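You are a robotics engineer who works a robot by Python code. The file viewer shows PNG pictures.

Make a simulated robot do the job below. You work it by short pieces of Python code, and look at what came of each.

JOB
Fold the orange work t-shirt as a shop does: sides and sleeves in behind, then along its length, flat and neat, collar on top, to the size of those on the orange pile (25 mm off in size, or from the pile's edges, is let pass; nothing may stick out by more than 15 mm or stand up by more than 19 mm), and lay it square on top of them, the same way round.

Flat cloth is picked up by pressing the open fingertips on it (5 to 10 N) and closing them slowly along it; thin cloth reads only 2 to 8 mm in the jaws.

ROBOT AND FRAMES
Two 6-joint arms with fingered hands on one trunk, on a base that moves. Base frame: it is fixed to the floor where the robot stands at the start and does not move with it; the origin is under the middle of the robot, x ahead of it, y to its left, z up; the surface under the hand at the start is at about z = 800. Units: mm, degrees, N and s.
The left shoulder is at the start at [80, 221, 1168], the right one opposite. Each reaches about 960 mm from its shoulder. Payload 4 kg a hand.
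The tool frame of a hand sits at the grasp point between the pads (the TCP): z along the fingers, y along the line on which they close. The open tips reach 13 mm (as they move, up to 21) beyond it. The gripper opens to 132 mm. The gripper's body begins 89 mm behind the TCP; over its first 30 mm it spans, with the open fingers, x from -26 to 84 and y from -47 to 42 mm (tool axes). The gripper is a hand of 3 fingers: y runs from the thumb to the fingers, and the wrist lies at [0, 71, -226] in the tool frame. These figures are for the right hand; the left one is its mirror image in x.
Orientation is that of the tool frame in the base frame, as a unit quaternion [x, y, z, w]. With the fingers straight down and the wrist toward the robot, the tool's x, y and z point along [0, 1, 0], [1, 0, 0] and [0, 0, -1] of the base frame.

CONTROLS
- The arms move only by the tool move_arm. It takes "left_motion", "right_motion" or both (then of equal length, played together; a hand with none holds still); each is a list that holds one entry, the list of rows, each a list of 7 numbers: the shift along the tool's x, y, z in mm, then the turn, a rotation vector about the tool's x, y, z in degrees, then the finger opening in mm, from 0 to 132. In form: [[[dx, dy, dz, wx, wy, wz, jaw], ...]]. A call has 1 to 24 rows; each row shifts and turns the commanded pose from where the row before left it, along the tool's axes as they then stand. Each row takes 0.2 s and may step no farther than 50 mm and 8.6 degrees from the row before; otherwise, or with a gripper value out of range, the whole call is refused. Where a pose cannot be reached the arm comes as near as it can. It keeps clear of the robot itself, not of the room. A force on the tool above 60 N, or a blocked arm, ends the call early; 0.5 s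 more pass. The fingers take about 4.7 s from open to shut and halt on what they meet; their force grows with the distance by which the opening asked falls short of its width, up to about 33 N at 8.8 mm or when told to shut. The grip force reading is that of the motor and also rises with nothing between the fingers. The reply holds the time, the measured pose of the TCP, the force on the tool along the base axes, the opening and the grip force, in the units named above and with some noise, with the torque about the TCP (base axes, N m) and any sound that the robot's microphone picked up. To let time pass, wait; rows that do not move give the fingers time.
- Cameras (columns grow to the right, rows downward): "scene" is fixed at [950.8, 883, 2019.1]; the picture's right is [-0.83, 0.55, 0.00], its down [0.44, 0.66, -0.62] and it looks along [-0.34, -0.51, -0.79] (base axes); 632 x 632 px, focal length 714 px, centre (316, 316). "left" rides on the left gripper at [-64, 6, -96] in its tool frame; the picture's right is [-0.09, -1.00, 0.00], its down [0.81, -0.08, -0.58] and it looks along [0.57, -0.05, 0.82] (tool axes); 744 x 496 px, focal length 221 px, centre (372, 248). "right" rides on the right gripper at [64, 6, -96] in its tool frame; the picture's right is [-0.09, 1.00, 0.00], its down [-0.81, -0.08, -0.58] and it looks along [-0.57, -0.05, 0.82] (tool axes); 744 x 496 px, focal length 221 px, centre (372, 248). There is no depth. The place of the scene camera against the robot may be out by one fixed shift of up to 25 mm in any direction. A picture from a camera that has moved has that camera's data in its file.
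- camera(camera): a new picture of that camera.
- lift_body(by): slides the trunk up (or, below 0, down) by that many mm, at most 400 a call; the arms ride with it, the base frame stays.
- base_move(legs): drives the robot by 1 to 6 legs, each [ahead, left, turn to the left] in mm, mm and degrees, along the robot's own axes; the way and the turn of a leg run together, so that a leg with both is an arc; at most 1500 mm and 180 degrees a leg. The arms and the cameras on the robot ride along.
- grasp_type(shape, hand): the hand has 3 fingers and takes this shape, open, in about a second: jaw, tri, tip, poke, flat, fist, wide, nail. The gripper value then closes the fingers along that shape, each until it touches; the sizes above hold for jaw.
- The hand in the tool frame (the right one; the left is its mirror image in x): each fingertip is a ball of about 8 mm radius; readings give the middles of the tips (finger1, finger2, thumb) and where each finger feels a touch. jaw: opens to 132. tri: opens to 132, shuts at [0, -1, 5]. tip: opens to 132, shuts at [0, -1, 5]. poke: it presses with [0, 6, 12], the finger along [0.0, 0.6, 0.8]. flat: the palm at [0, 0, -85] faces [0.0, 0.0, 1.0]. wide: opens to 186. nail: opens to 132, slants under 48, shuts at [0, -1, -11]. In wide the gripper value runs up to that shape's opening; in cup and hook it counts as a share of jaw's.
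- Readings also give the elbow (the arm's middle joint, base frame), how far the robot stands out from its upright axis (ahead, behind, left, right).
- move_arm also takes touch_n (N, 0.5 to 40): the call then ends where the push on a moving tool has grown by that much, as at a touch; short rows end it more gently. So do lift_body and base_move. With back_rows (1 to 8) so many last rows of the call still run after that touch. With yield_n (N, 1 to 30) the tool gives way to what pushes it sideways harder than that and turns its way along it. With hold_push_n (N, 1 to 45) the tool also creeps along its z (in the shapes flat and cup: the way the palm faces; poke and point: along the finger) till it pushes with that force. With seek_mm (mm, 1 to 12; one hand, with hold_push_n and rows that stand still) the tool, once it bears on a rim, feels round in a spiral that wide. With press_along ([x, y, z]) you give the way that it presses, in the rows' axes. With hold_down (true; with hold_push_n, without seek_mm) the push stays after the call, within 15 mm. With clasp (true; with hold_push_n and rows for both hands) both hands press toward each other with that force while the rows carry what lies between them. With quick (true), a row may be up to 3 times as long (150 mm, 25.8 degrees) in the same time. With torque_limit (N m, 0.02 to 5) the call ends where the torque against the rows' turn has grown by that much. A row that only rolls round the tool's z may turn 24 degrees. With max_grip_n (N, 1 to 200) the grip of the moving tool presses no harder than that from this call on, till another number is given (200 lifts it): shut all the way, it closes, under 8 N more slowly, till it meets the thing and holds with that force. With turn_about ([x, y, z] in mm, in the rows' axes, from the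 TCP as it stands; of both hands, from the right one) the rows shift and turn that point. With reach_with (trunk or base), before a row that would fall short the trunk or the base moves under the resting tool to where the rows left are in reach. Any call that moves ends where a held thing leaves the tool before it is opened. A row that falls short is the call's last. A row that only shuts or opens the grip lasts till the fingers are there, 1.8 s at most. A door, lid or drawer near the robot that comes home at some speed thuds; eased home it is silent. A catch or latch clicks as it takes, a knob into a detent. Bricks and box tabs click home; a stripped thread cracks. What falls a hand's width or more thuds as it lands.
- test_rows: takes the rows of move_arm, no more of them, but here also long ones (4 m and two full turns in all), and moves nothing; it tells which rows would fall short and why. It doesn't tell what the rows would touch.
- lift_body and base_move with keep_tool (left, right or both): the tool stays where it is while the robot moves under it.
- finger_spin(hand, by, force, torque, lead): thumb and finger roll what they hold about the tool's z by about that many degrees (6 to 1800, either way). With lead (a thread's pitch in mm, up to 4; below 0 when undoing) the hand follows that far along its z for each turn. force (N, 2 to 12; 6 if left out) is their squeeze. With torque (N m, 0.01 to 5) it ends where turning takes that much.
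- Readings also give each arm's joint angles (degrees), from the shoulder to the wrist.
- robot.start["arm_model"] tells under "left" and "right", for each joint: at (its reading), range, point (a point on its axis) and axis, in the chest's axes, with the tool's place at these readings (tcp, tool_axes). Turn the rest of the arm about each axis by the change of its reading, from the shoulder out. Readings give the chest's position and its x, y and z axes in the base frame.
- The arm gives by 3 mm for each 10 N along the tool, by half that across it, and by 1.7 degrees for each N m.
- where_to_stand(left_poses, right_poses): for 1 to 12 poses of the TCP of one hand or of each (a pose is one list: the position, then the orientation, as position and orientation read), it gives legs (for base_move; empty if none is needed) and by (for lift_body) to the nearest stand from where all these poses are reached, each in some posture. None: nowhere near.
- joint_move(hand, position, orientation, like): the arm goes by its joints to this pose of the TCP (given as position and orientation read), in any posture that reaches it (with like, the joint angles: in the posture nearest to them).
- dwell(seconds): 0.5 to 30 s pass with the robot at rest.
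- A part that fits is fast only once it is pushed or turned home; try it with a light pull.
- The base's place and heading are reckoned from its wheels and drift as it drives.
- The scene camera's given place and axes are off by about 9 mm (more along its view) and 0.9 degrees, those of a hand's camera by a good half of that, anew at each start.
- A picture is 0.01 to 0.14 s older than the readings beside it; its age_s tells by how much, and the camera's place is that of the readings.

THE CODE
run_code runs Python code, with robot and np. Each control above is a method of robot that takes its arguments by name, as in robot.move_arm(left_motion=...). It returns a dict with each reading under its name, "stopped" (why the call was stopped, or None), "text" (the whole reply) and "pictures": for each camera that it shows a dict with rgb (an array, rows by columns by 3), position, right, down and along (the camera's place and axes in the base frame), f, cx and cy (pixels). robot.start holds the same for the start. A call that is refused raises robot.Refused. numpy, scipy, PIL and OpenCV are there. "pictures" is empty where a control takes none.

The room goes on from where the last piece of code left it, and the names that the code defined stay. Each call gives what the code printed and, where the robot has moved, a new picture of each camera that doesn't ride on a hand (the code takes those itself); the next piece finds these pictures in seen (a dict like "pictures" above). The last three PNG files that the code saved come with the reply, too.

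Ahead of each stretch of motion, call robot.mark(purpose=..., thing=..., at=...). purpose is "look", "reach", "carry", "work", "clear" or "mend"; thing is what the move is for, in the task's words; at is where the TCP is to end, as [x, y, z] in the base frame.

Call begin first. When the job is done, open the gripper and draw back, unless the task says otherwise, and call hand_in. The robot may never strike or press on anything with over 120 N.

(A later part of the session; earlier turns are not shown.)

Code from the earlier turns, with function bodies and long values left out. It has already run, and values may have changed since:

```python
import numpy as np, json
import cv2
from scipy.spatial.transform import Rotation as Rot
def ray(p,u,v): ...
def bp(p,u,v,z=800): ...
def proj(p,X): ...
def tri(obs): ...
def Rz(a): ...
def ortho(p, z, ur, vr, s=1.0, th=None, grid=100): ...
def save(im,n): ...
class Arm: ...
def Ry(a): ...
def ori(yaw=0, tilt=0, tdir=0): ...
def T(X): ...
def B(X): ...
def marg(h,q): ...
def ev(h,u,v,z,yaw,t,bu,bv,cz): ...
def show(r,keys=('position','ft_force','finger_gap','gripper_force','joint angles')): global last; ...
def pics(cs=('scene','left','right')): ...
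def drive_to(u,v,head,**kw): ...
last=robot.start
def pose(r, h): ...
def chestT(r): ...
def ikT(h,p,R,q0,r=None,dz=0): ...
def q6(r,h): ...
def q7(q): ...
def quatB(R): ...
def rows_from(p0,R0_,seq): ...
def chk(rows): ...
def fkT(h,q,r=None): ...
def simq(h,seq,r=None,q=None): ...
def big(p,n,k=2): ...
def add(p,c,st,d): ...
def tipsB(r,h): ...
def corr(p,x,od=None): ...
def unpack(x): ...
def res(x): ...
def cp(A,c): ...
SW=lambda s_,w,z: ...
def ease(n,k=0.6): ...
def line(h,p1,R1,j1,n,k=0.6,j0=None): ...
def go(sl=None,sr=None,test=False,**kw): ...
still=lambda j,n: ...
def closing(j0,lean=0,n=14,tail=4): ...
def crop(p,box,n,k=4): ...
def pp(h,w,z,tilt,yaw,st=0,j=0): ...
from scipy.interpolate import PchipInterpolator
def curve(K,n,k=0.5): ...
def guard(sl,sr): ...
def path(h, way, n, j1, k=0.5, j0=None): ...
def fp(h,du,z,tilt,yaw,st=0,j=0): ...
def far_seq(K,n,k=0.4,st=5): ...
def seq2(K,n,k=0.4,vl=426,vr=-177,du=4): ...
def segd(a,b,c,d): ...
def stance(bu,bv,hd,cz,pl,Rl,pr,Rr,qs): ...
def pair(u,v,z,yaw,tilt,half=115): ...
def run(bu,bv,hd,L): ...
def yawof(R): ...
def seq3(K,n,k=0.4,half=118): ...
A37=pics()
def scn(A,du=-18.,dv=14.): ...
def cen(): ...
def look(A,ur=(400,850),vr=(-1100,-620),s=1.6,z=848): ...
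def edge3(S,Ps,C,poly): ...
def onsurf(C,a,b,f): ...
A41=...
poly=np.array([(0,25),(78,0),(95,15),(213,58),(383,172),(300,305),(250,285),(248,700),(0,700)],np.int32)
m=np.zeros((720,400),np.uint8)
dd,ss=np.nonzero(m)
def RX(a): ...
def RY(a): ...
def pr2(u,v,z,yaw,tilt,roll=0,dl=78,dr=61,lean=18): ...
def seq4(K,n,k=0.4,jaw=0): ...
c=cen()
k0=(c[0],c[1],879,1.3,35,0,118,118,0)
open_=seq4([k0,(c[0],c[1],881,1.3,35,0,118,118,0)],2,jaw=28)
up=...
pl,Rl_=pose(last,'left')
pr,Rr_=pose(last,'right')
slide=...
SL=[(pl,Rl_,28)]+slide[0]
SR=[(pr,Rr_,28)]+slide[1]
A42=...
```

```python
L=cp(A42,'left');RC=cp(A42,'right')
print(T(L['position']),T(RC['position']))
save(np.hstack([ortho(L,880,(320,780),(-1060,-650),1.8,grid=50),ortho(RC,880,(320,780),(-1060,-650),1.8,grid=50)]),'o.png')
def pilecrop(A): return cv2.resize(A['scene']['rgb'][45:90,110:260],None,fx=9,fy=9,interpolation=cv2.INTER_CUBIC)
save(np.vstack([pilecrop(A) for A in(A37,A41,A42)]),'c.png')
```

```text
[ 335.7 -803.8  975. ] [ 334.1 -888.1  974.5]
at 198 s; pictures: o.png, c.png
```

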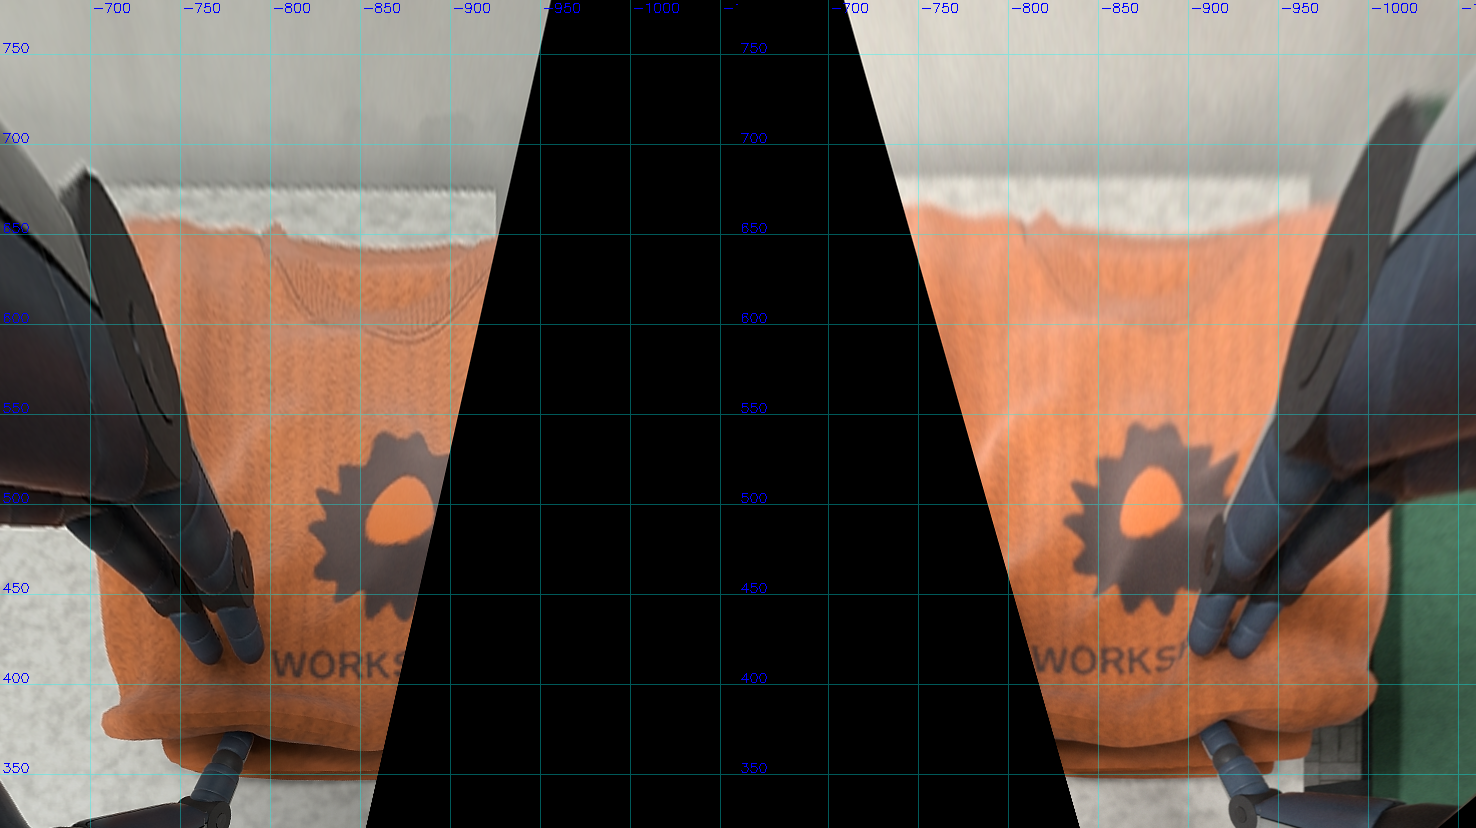

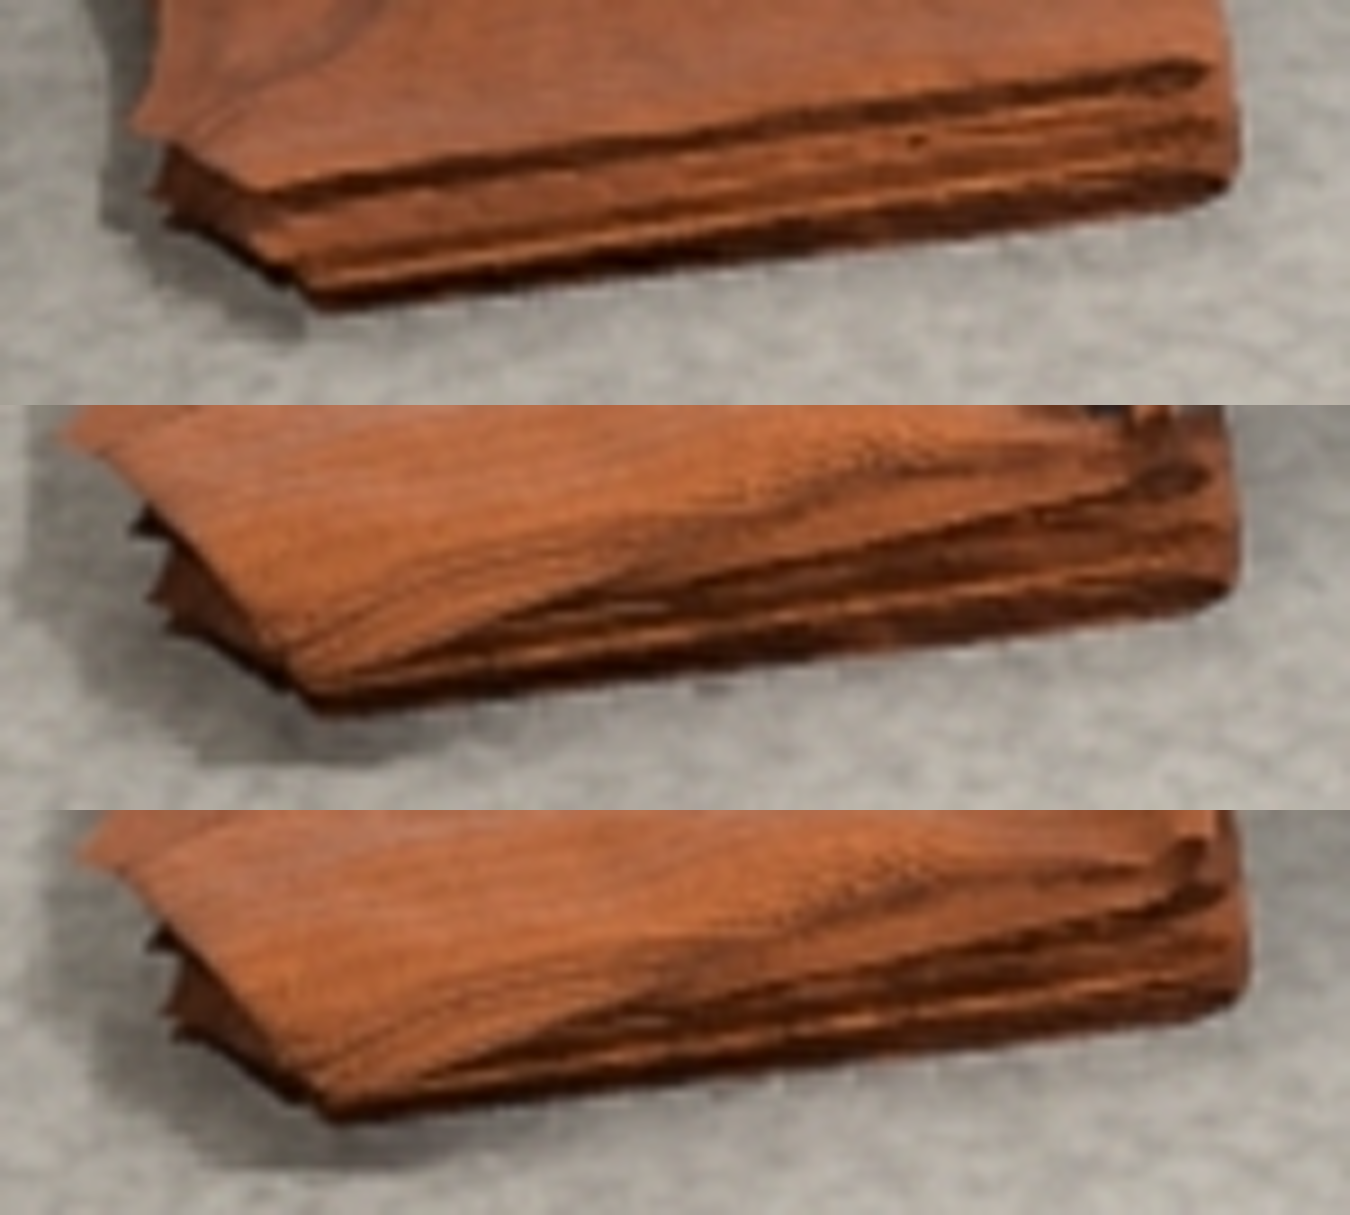

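```python
pl,Rl_=pose(last,'left');pr,Rr_=pose(last,'right')
r=robot.move_arm(left_motion=[[[0,0,0,0,0,0,j] for j in(20,10,0)]],right_motion=[[[0,0,0,0,0,0,j] for j in(20,10,0)]]);show(r)
A43=pics()
crop(A43['scene'],(80,0,300,110),'c.png',7)
save(cv2.resize(np.vstack([A43['left']['rgb'][:380],A43['right']['rgb'][:380]]),None,fx=1.8,fy=1.8,interpolation=cv2.INTER_CUBIC),'lr.png')
print(last['left_fingertips'],last['right_fingertips'])
```

```text
t 200.2 stopped None base [-467.5, -767.4, -24.5] chest [-466.8, -767.5, 1497.3]
  left T [ 393.  -779.5  879.3] F [1.2 2.3 1. ] gap 12.5 gf 32.7 q [-5.3, -1.1, 0.0, 93.3, 14.3, -96.3, -1.8]
  right T [ 394.9 -919.2  879.7] F [0.1 0.3 1.8] gap 13.3 gf 14.3 q [-18.6, 4.0, 0.0, 87.5, 15.1, -94.1, 5.7]
[[-12.3, 6.7, 1.7], [12.0, 11.0, 3.3], [0.3, -5.8, -1.3]] [[12.0, 9.8, 3.0], [-11.7, 13.0, 4.4], [0.1, -8.5, 1.6]]
at 201 s; pictures: scene, c.png, lr.png
```

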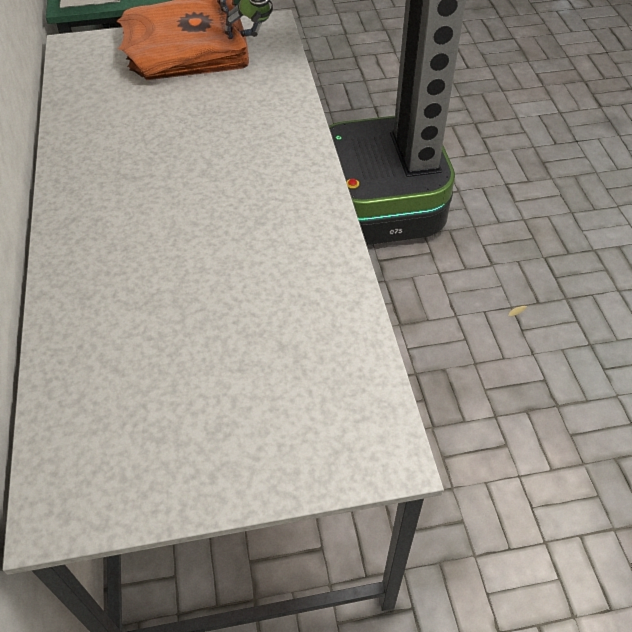

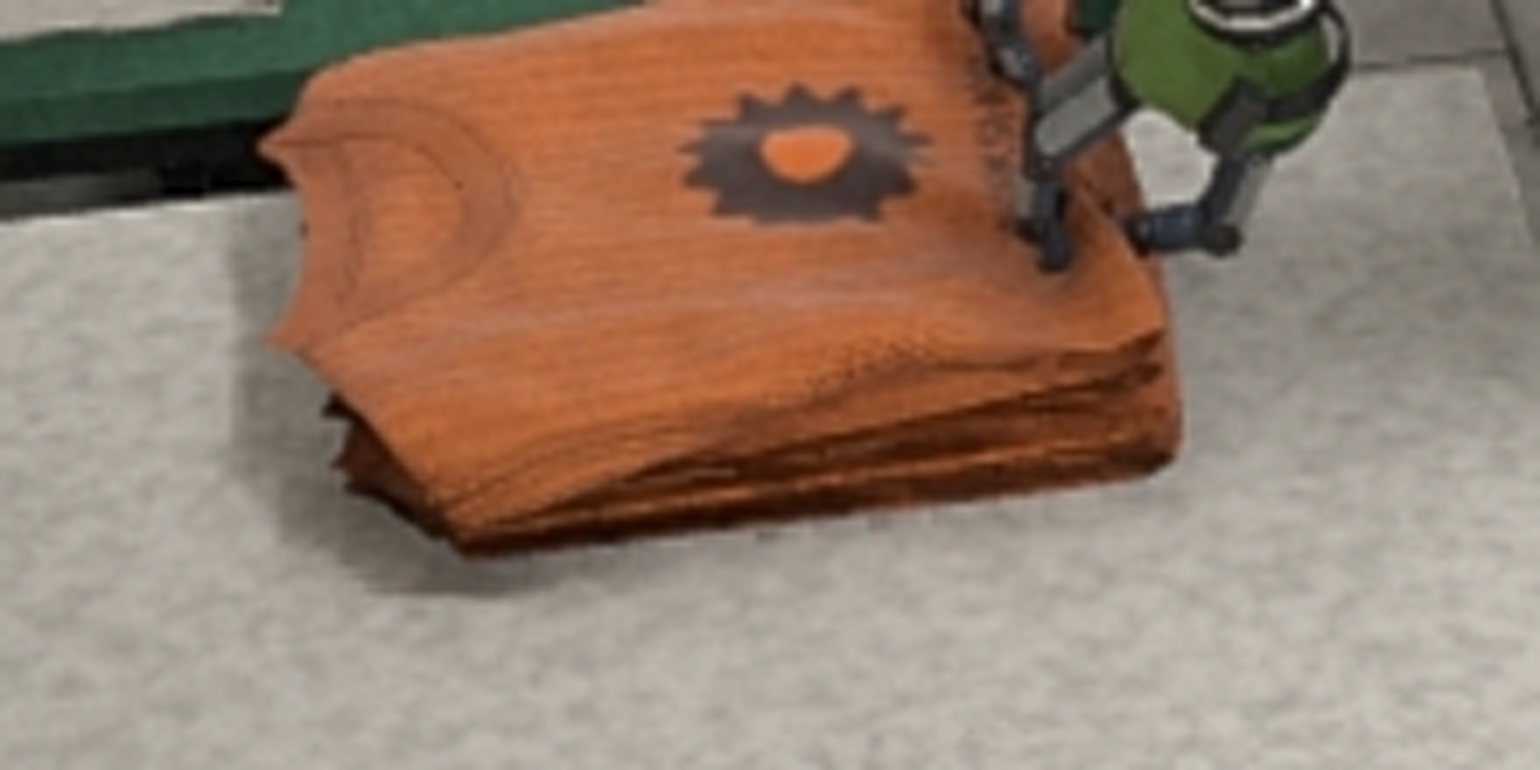

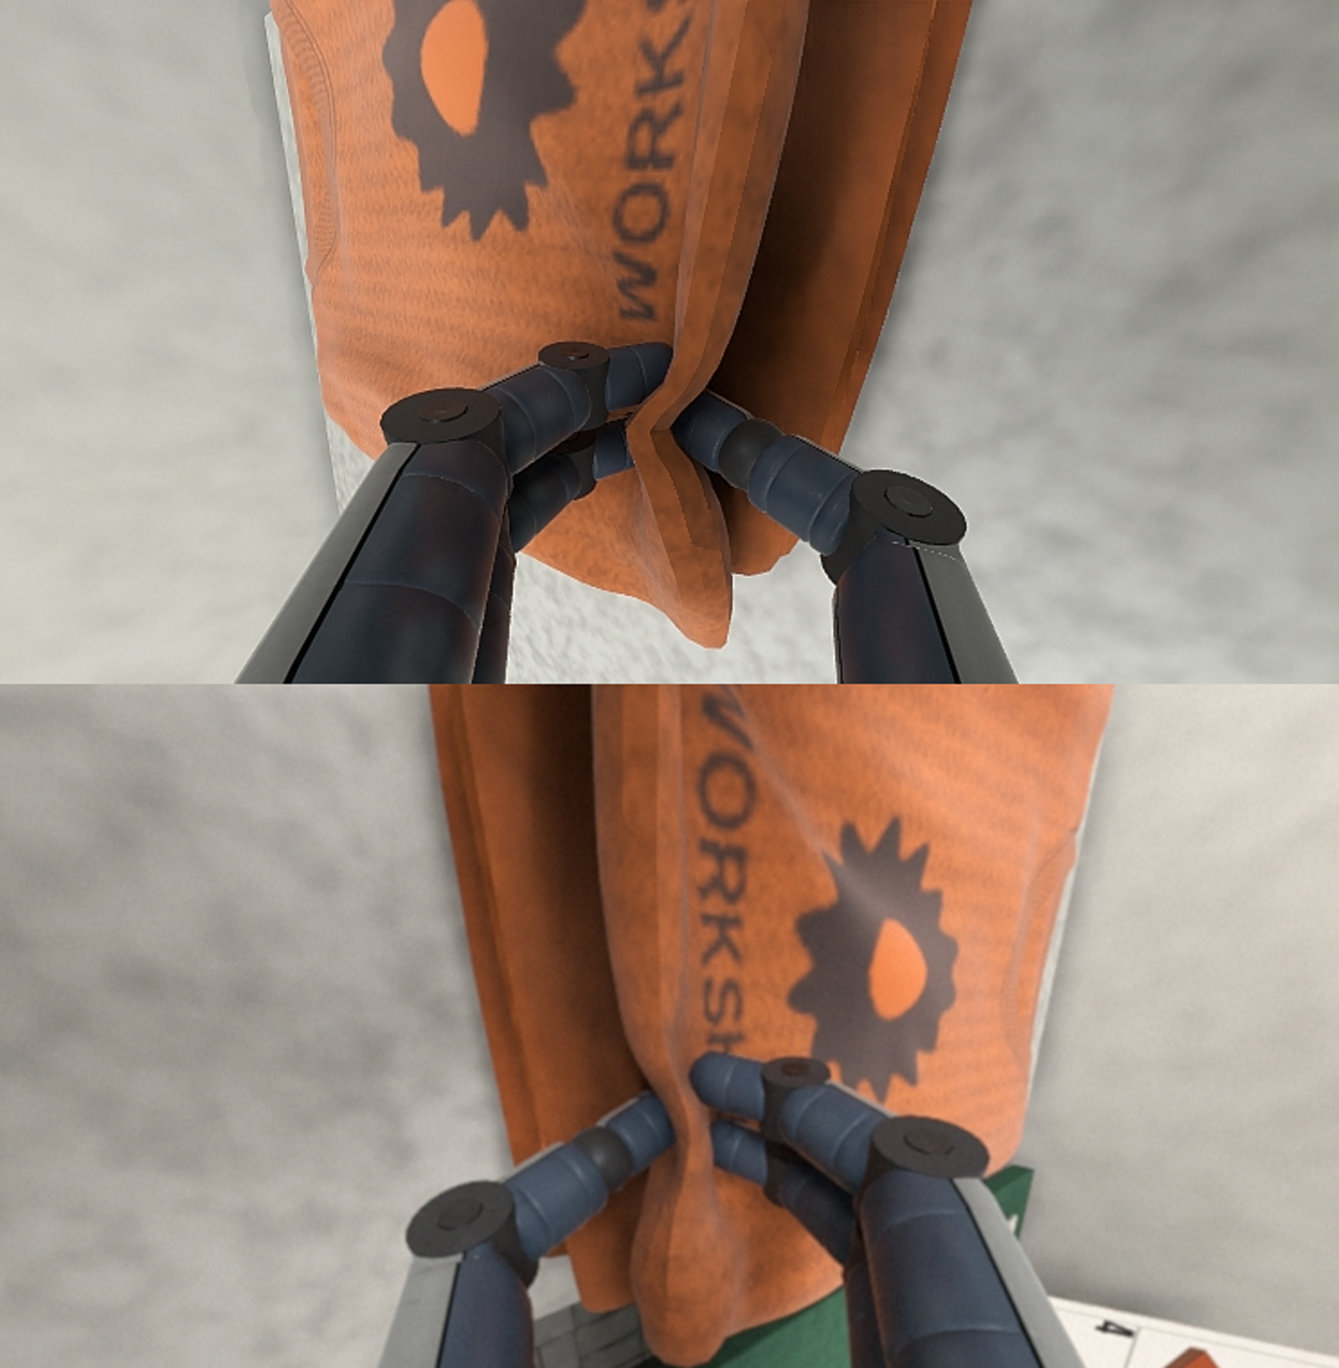

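```python
def thick(h):
    t=np.array(last[h+'_fingertips']);return [(t[i,0],round(float(np.linalg.norm(t[i]-t[2])-16),1)) for i in(0,1)]
sl,sr=seq4([(394.3,-857.5,879.5,1.3,35,0,78,61,18),(402,-857.5,905,1.3,50,0,78,61,18)],5,k=0.7)
if guard(sl,sr):
    go(sl,sr);print(thick('left'),thick('right'))
    A44=pics()
    p,R=pose(last,'left');p1=p+R[:,2]*13+np.array([0,8,0])
    s=[(p,R,26)]+[(p+(p1-p)*t,R,26) for t in(0.25,0.7,1.0)]
    go(s,None)
    A45=pics()
    crop(A45['scene'],(80,0,300,110),'c.png',7)
    save(cv2.resize(np.vstack([A44['left']['rgb'][:380],A45['left']['rgb'][:380]]),None,fx=1.8,fy=1.8,interpolation=cv2.INTER_CUBIC),'lr.png')
```

```text
t 204.2 stopped None base [-467.5, -767.4, -24.5] chest [-467.0, -767.5, 1497.2]
  left T [ 399.7 -780.1  904.4] F [-0.7  0.9 -2.9] gap 11.2 gf 33.2 q [-5.9, -8.1, 0.0, 100.5, 12.8, -82.1, -5.3]
  right T [ 404.  -918.   904.2] F [-0.2 -0.6  0.3] gap 12.2 gf 15.5 q [-20.8, -2.8, 0.0, 95.1, 10.5, -79.7, 4.5]
[(np.float64(-13.0), 3.2), (np.float64(10.9), 3.0)] [(np.float64(11.2), 7.2), (np.float64(-12.2), 8.3)]
t 206.1 stopped None base [-467.5, -767.4, -24.5] chest [-466.8, -767.5, 1497.2]
  left T [ 409.5 -775.6  896. ] F [-0.3  1.  -2.1] gap 27.2 gf 0.1 q [-4.9, -6.6, 0.0, 97.6, 13.1, -81.1, -6.5]
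  right T [ 404.3 -917.9  904.1] F [-0.3 -0.3  0.3] gap 12.2 gf 14.7 q [-20.8, -2.8, 0.0, 95.1, 10.5, -79.7, 4.5]
at 206 s; pictures: scene, c.png, lr.png
```

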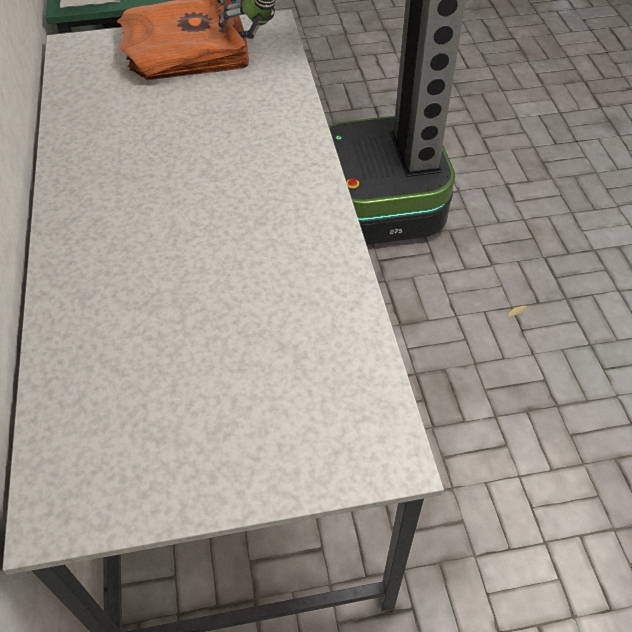

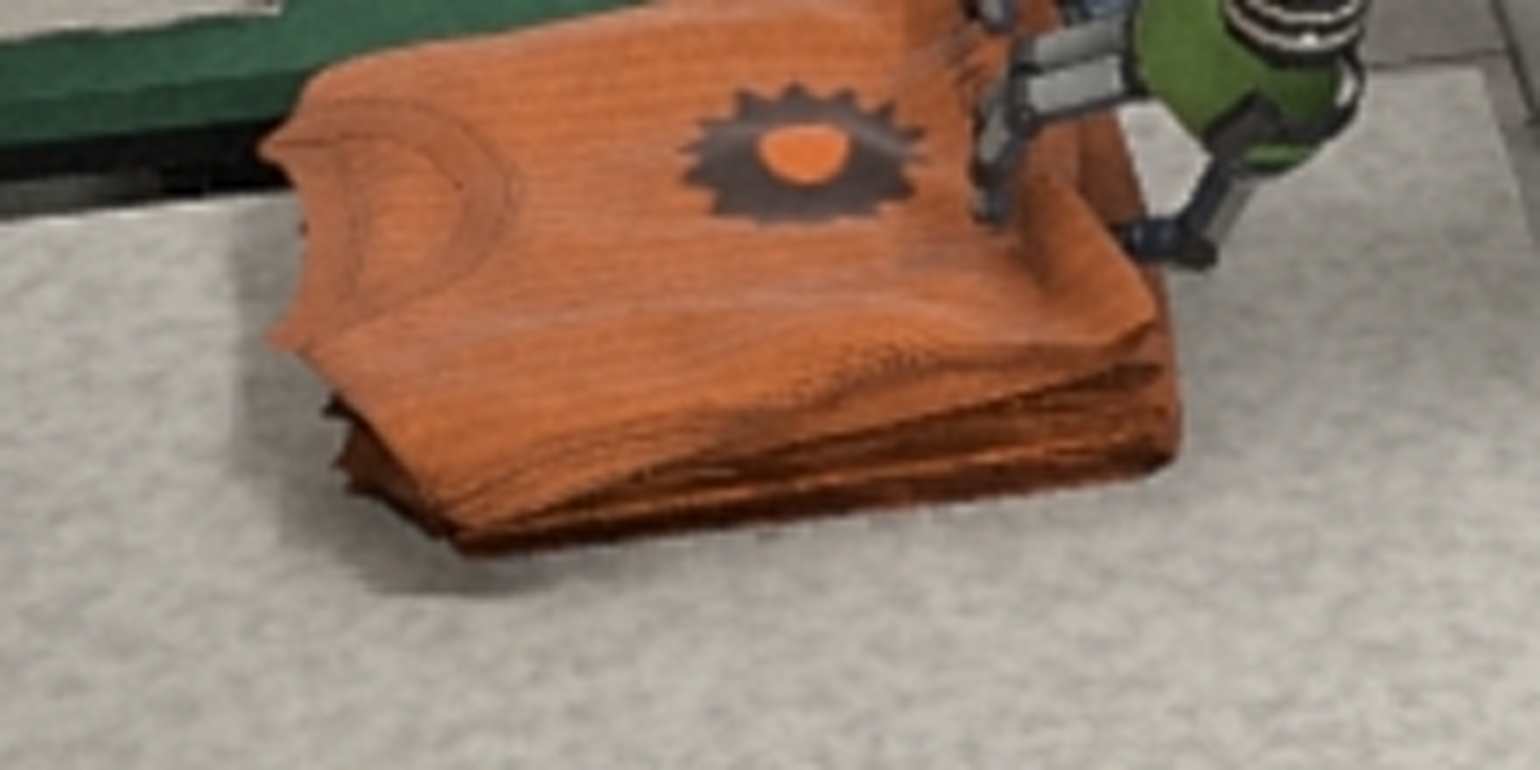

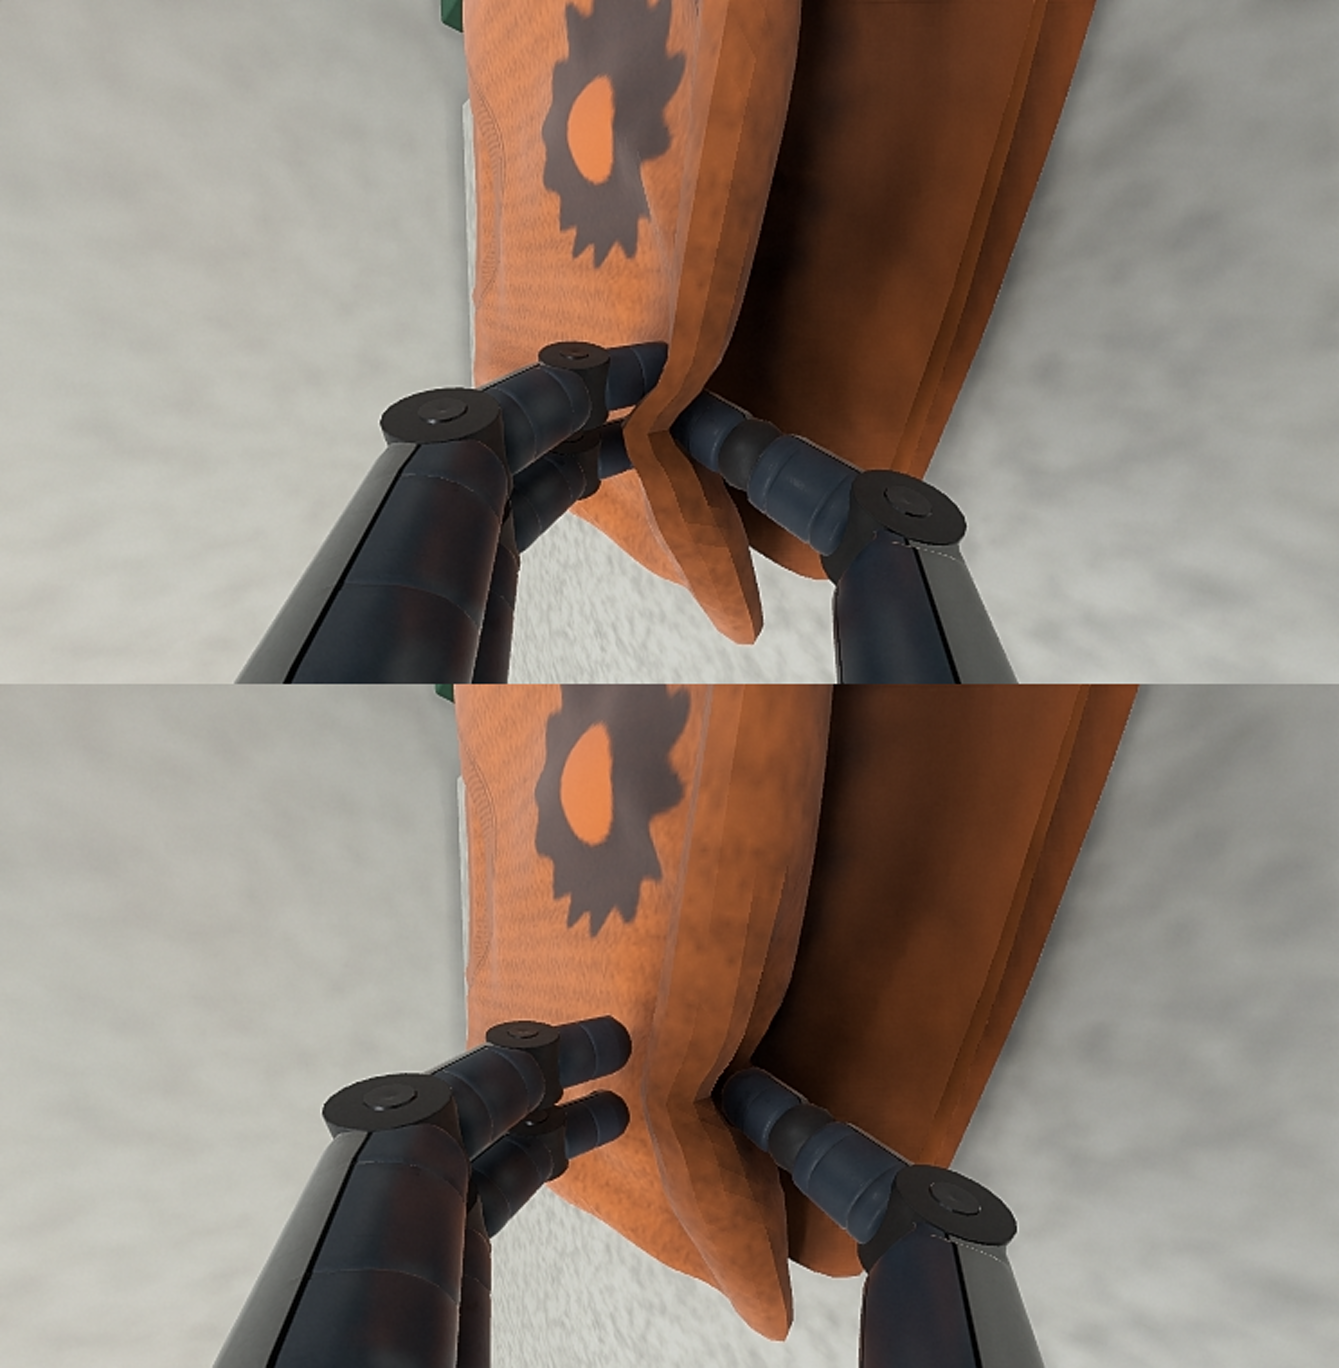

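```python
pl,Rl_=pose(last,'left');pr,Rr_=pose(last,'right')
a=pr2(400,-854,903,1.3,52,0,78,61,18);b=pr2(412,-857.5,932,1.3,52,0,78,61,18)
sl=line('left',a[0],a[1],58,7);sr=line('right',b[2],b[3],0,7,j0=0)
if guard(sl,sr):
    go(sl,sr);print(thick('right'))
    A46=pics()
    crop(A46['scene'],(80,0,300,110),'c.png',7)
    save(cv2.resize(np.vstack([A46['left']['rgb'][:400],A46['right']['rgb'][:400]]),None,fx=1.8,fy=1.8,interpolation=cv2.INTER_CUBIC),'lr.png')
```

```text
t 208.5 stopped None base [-467.5, -767.4, -24.5] chest [-467.0, -767.5, 1497.2]
  left T [ 398.2 -776.2  903. ] F [-0.2  0.9 -2.7] gap 57.9 gf 0.0 q [-5.9, -9.3, 0.0, 100.8, 12.1, -79.2, -5.5]
  right T [ 413.3 -919.1  932.1] F [ 0.1 -0.8 -0.2] gap 12.2 gf 14.7 q [-20.4, -2.6, 0.0, 98.8, 10.1, -82.1, 4.4]
[(np.float64(11.2), 7.2), (np.float64(-12.2), 8.3)]
at 208 s; pictures: scene, c.png, lr.png
```

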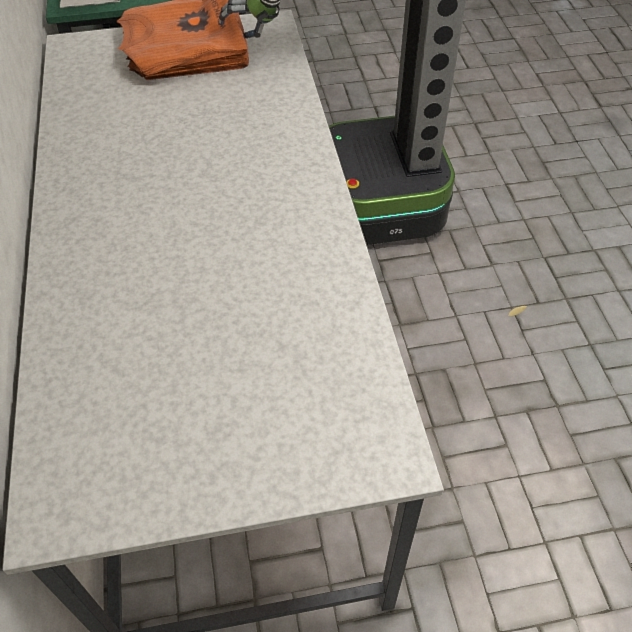

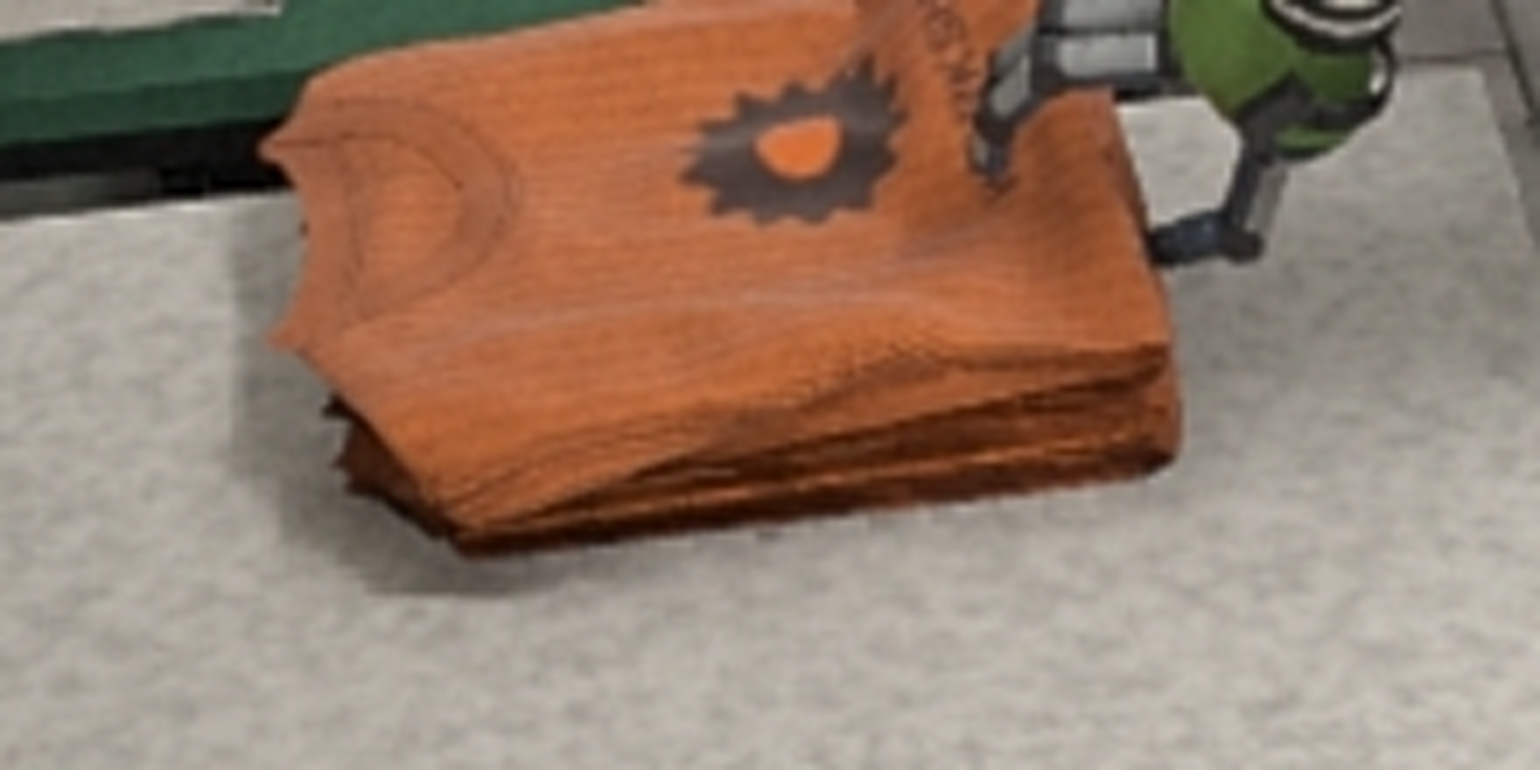

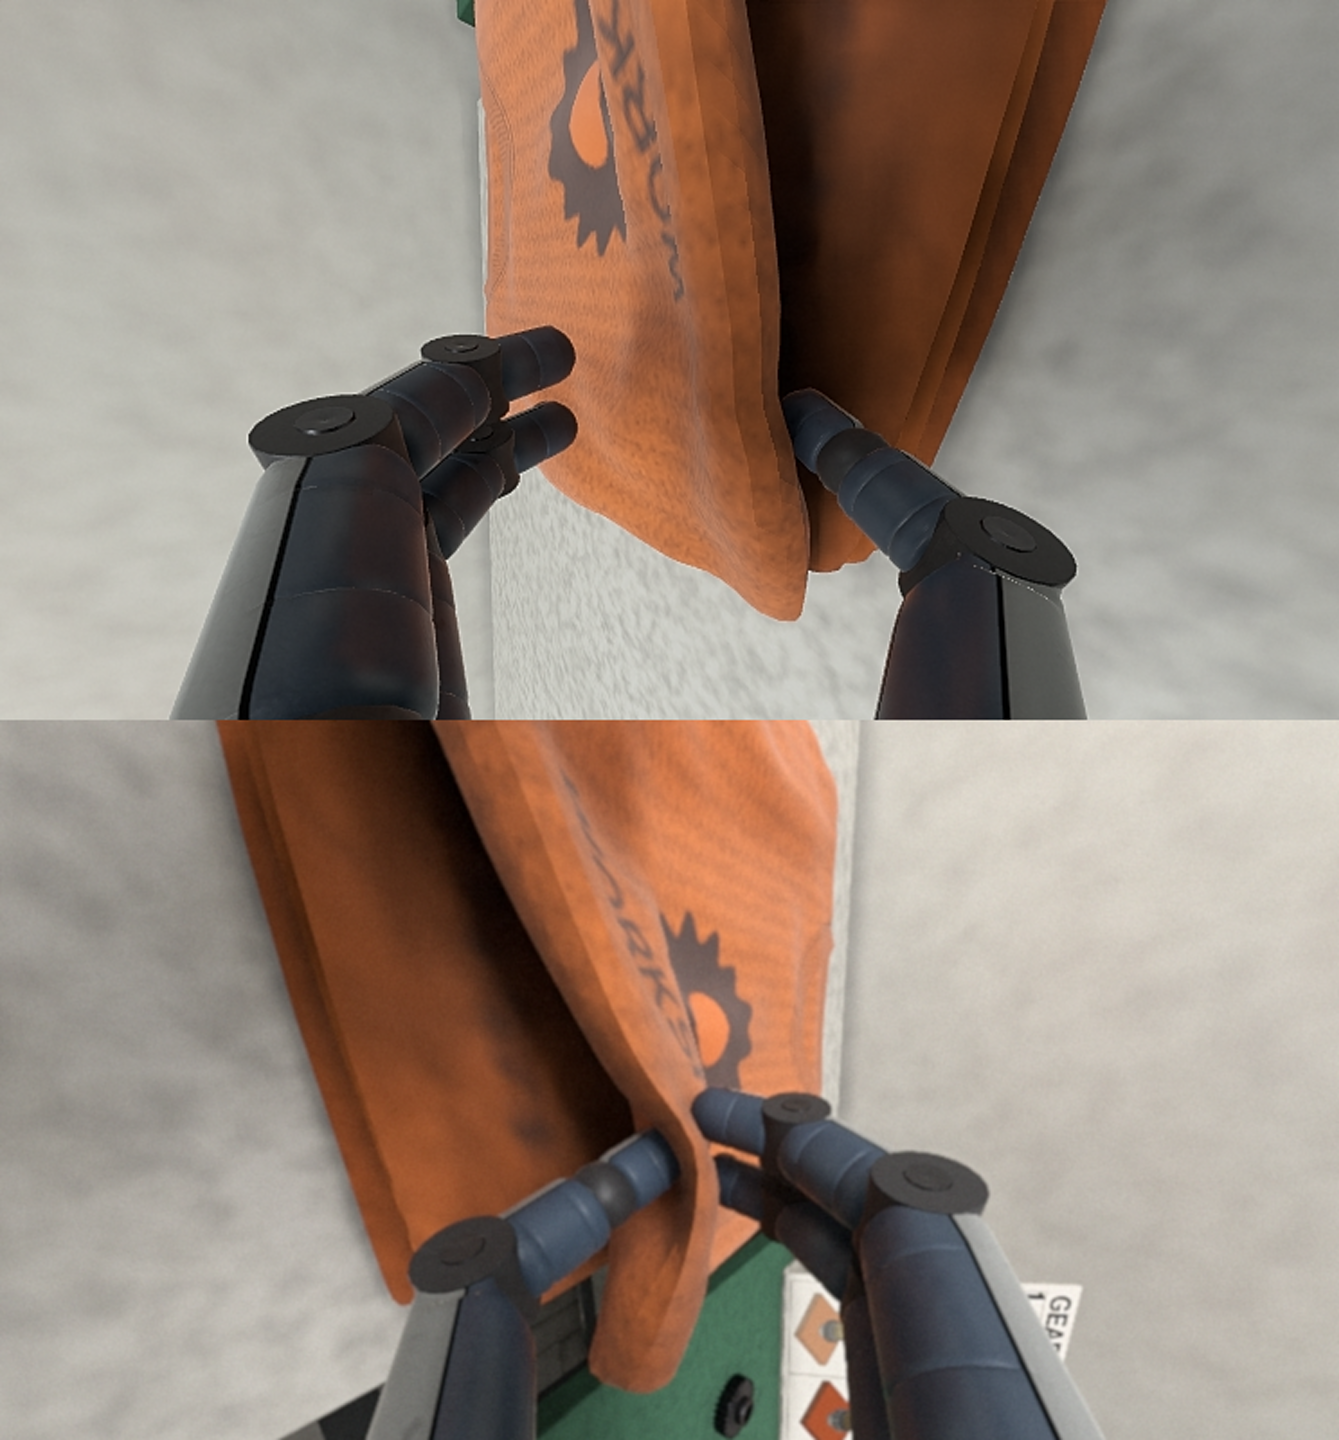

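```python
L=cp(A46,'left');RC=cp(A46,'right');S=scn(A46)
def tipsT(h):
    p,R=pose(last,h);return [p+R@np.array(t) for t in last[h+'_fingertips']]
tt=tipsT('left');print(np.round(tt,1));print('scene px',[((proj(S,B(t))-[80,0])*7).round() for t in tt],'left px',[(proj(L,B(t))*1.8).round() for t in tt])
crop(A46['scene'],(215,0,275,65),'c.png',18)
polyS=np.array([(1105,90),(1125,170),(1145,235),(1160,290),(1167,345)])/7+[80,0]
def edge4(C,Ps,S,poly):
    out=[]
    for a,b in Ps:
        d=ray(C,a,b);X=np.array(C['position'])+np.arange(40,260,.5)[:,None]*d;q=proj(S,X)
        dd=np.min([np.linalg.norm(q-(p0+np.clip(((q-p0)@(p1-p0))/((p1-p0)@(p1-p0)),0,1)[:,None]*(p1-p0)),axis=1) for p0,p1 in zip(poly[:-1],poly[1:])],axis=0)
        i=dd.argmin();out.append((T(X[i]).round(),dd[i].round(1)))
    return out
for o in edge4(L,np.array([(775,250),(780,340),(783,410),(800,480),(808,550),(795,618)])/1.8,S,polyS):print(o)
for z in(860,870,880,890):print(z,[T(bp(L,a/1.8,b/1.8,z)).round() for a,b in((780,340),(783,410),(800,480),(790,620))])
```

```text
[[ 422.8 -788.4  931.8]
 [ 427.6 -765.6  927.3]
 [ 377.3 -777.7  870.3]]
scene px [array([989.,  99.]), array([985., 139.]), array([1115.,  238.])] left px [array([547., 348.]), array([554., 423.]), array([810., 414.])]
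(array([ 372., -815.,  907.]), np.float64(0.0))
(array([ 371., -798.,  901.]), np.float64(0.0))
(array([ 370., -782.,  896.]), np.float64(0.0))
(array([ 367., -763.,  886.]), np.float64(0.0))
(array([ 365., -740.,  876.]), np.float64(0.0))
(array([ 365., -713.,  872.]), np.float64(0.0))
860 [array([ 400., -797.,  860.]), array([ 393., -774.,  860.]), array([ 381., -753.,  860.]), array([ 372., -701.,  860.])]
870 [array([ 393., -797.,  870.]), array([ 387., -776.,  870.]), array([ 376., -757.,  870.]), array([ 368., -709.,  870.])]
880 [array([ 386., -798.,  880.]), array([ 380., -779.,  880.]), array([ 370., -761.,  880.]), array([ 363., -718.,  880.])]
890 [array([ 378., -798.,  890.]), array([ 374., -781.,  890.]), array([ 365., -765.,  890.]), array([ 358., -726.,  890.])]
at 208 s; pictures: c.png
```

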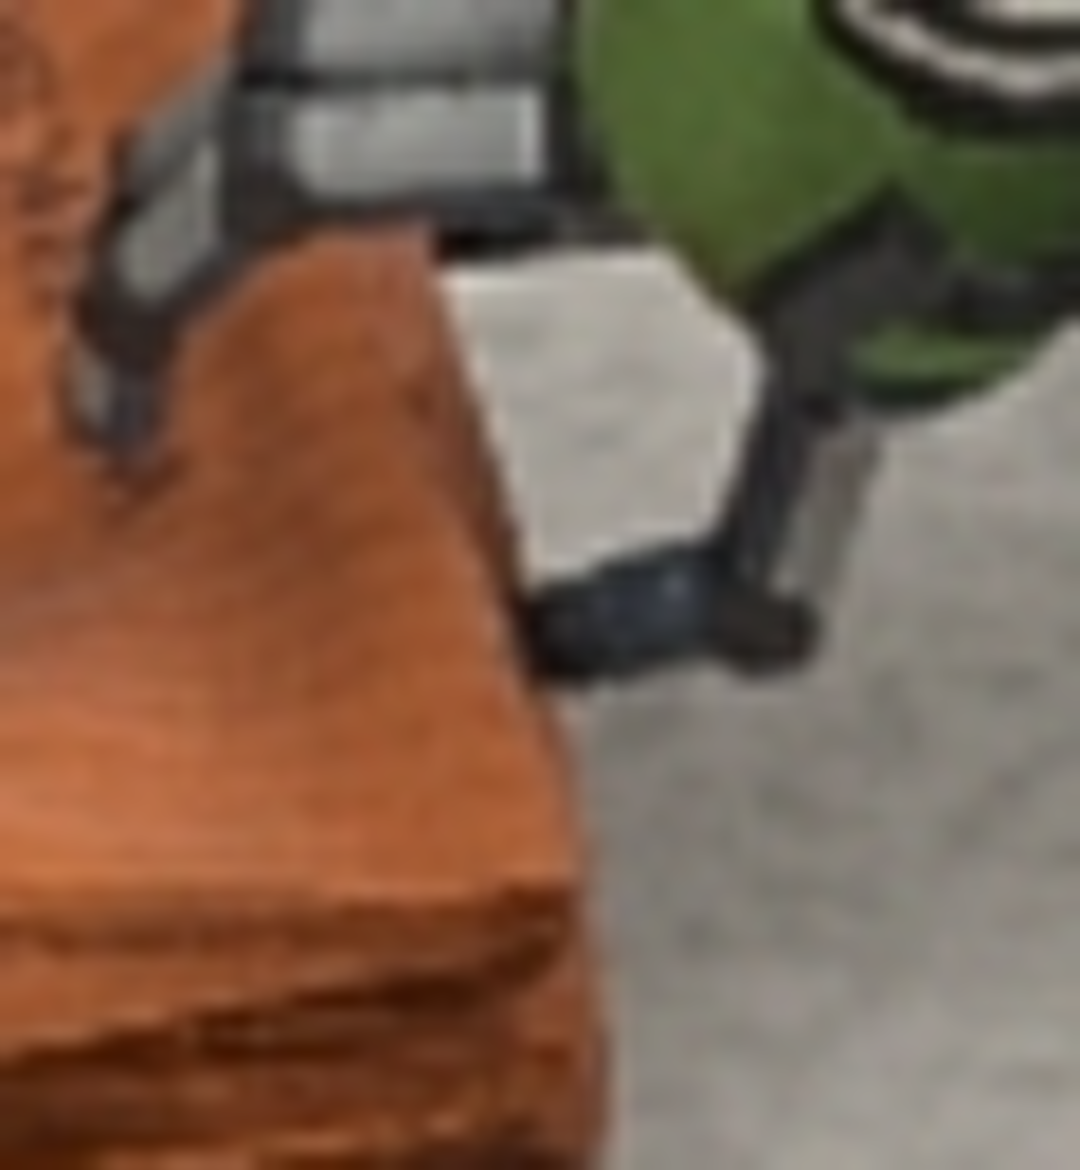

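```python
p,R=pose(last,'left')
a=pr2(420,-854,899.5,1.3,52,0,78,61,18);b=pr2(405,-854,892,1.3,52,0,78,61,18)
s=line('left',a[0],a[1],58,4,j0=58)
n=8
s+=[(a[0]+(b[0]-a[0])*(i+1)/n,a[1],58-44*(i+1)/n) for i in range(n)]+[(b[0],a[1],8),(b[0],a[1],0),(b[0],a[1],0)]
if guard(s,None):
    go(s,None);print(thick('left'),thick('right'),last['left_fingertips'])
    A47=pics()
    crop(A47['scene'],(80,0,300,110),'c.png',7)
    save(cv2.resize(np.vstack([A47['left']['rgb'][:400],A47['right']['rgb'][:400]]),None,fx=1.8,fy=1.8,interpolation=cv2.INTER_CUBIC),'lr.png')
```

```text
t 211.8 stopped None base [-467.5, -767.4, -24.5] chest [-466.9, -767.5, 1497.2]
  left T [ 403.1 -776.1  892.1] F [ 0.1  0.7 -1.9] gap 14.7 gf 33.2 q [-5.7, -8.5, 0.0, 98.1, 12.2, -77.4, -6.1]
  right T [ 413.1 -919.   932.1] F [-0.1 -0.6  0. ] gap 12.0 gf 14.7 q [-20.4, -2.6, 0.0, 98.9, 10.1, -82.1, 4.4]
[(np.float64(-12.3), 5.7), (np.float64(11.3), 5.0)] [(np.float64(11.2), 7.2), (np.float64(-12.2), 8.3)] [[-12.3, 10.5, 3.7], [11.3, 10.0, 2.8], [-0.3, -7.3, 0.3]]
at 213 s; pictures: scene, c.png, lr.png
```

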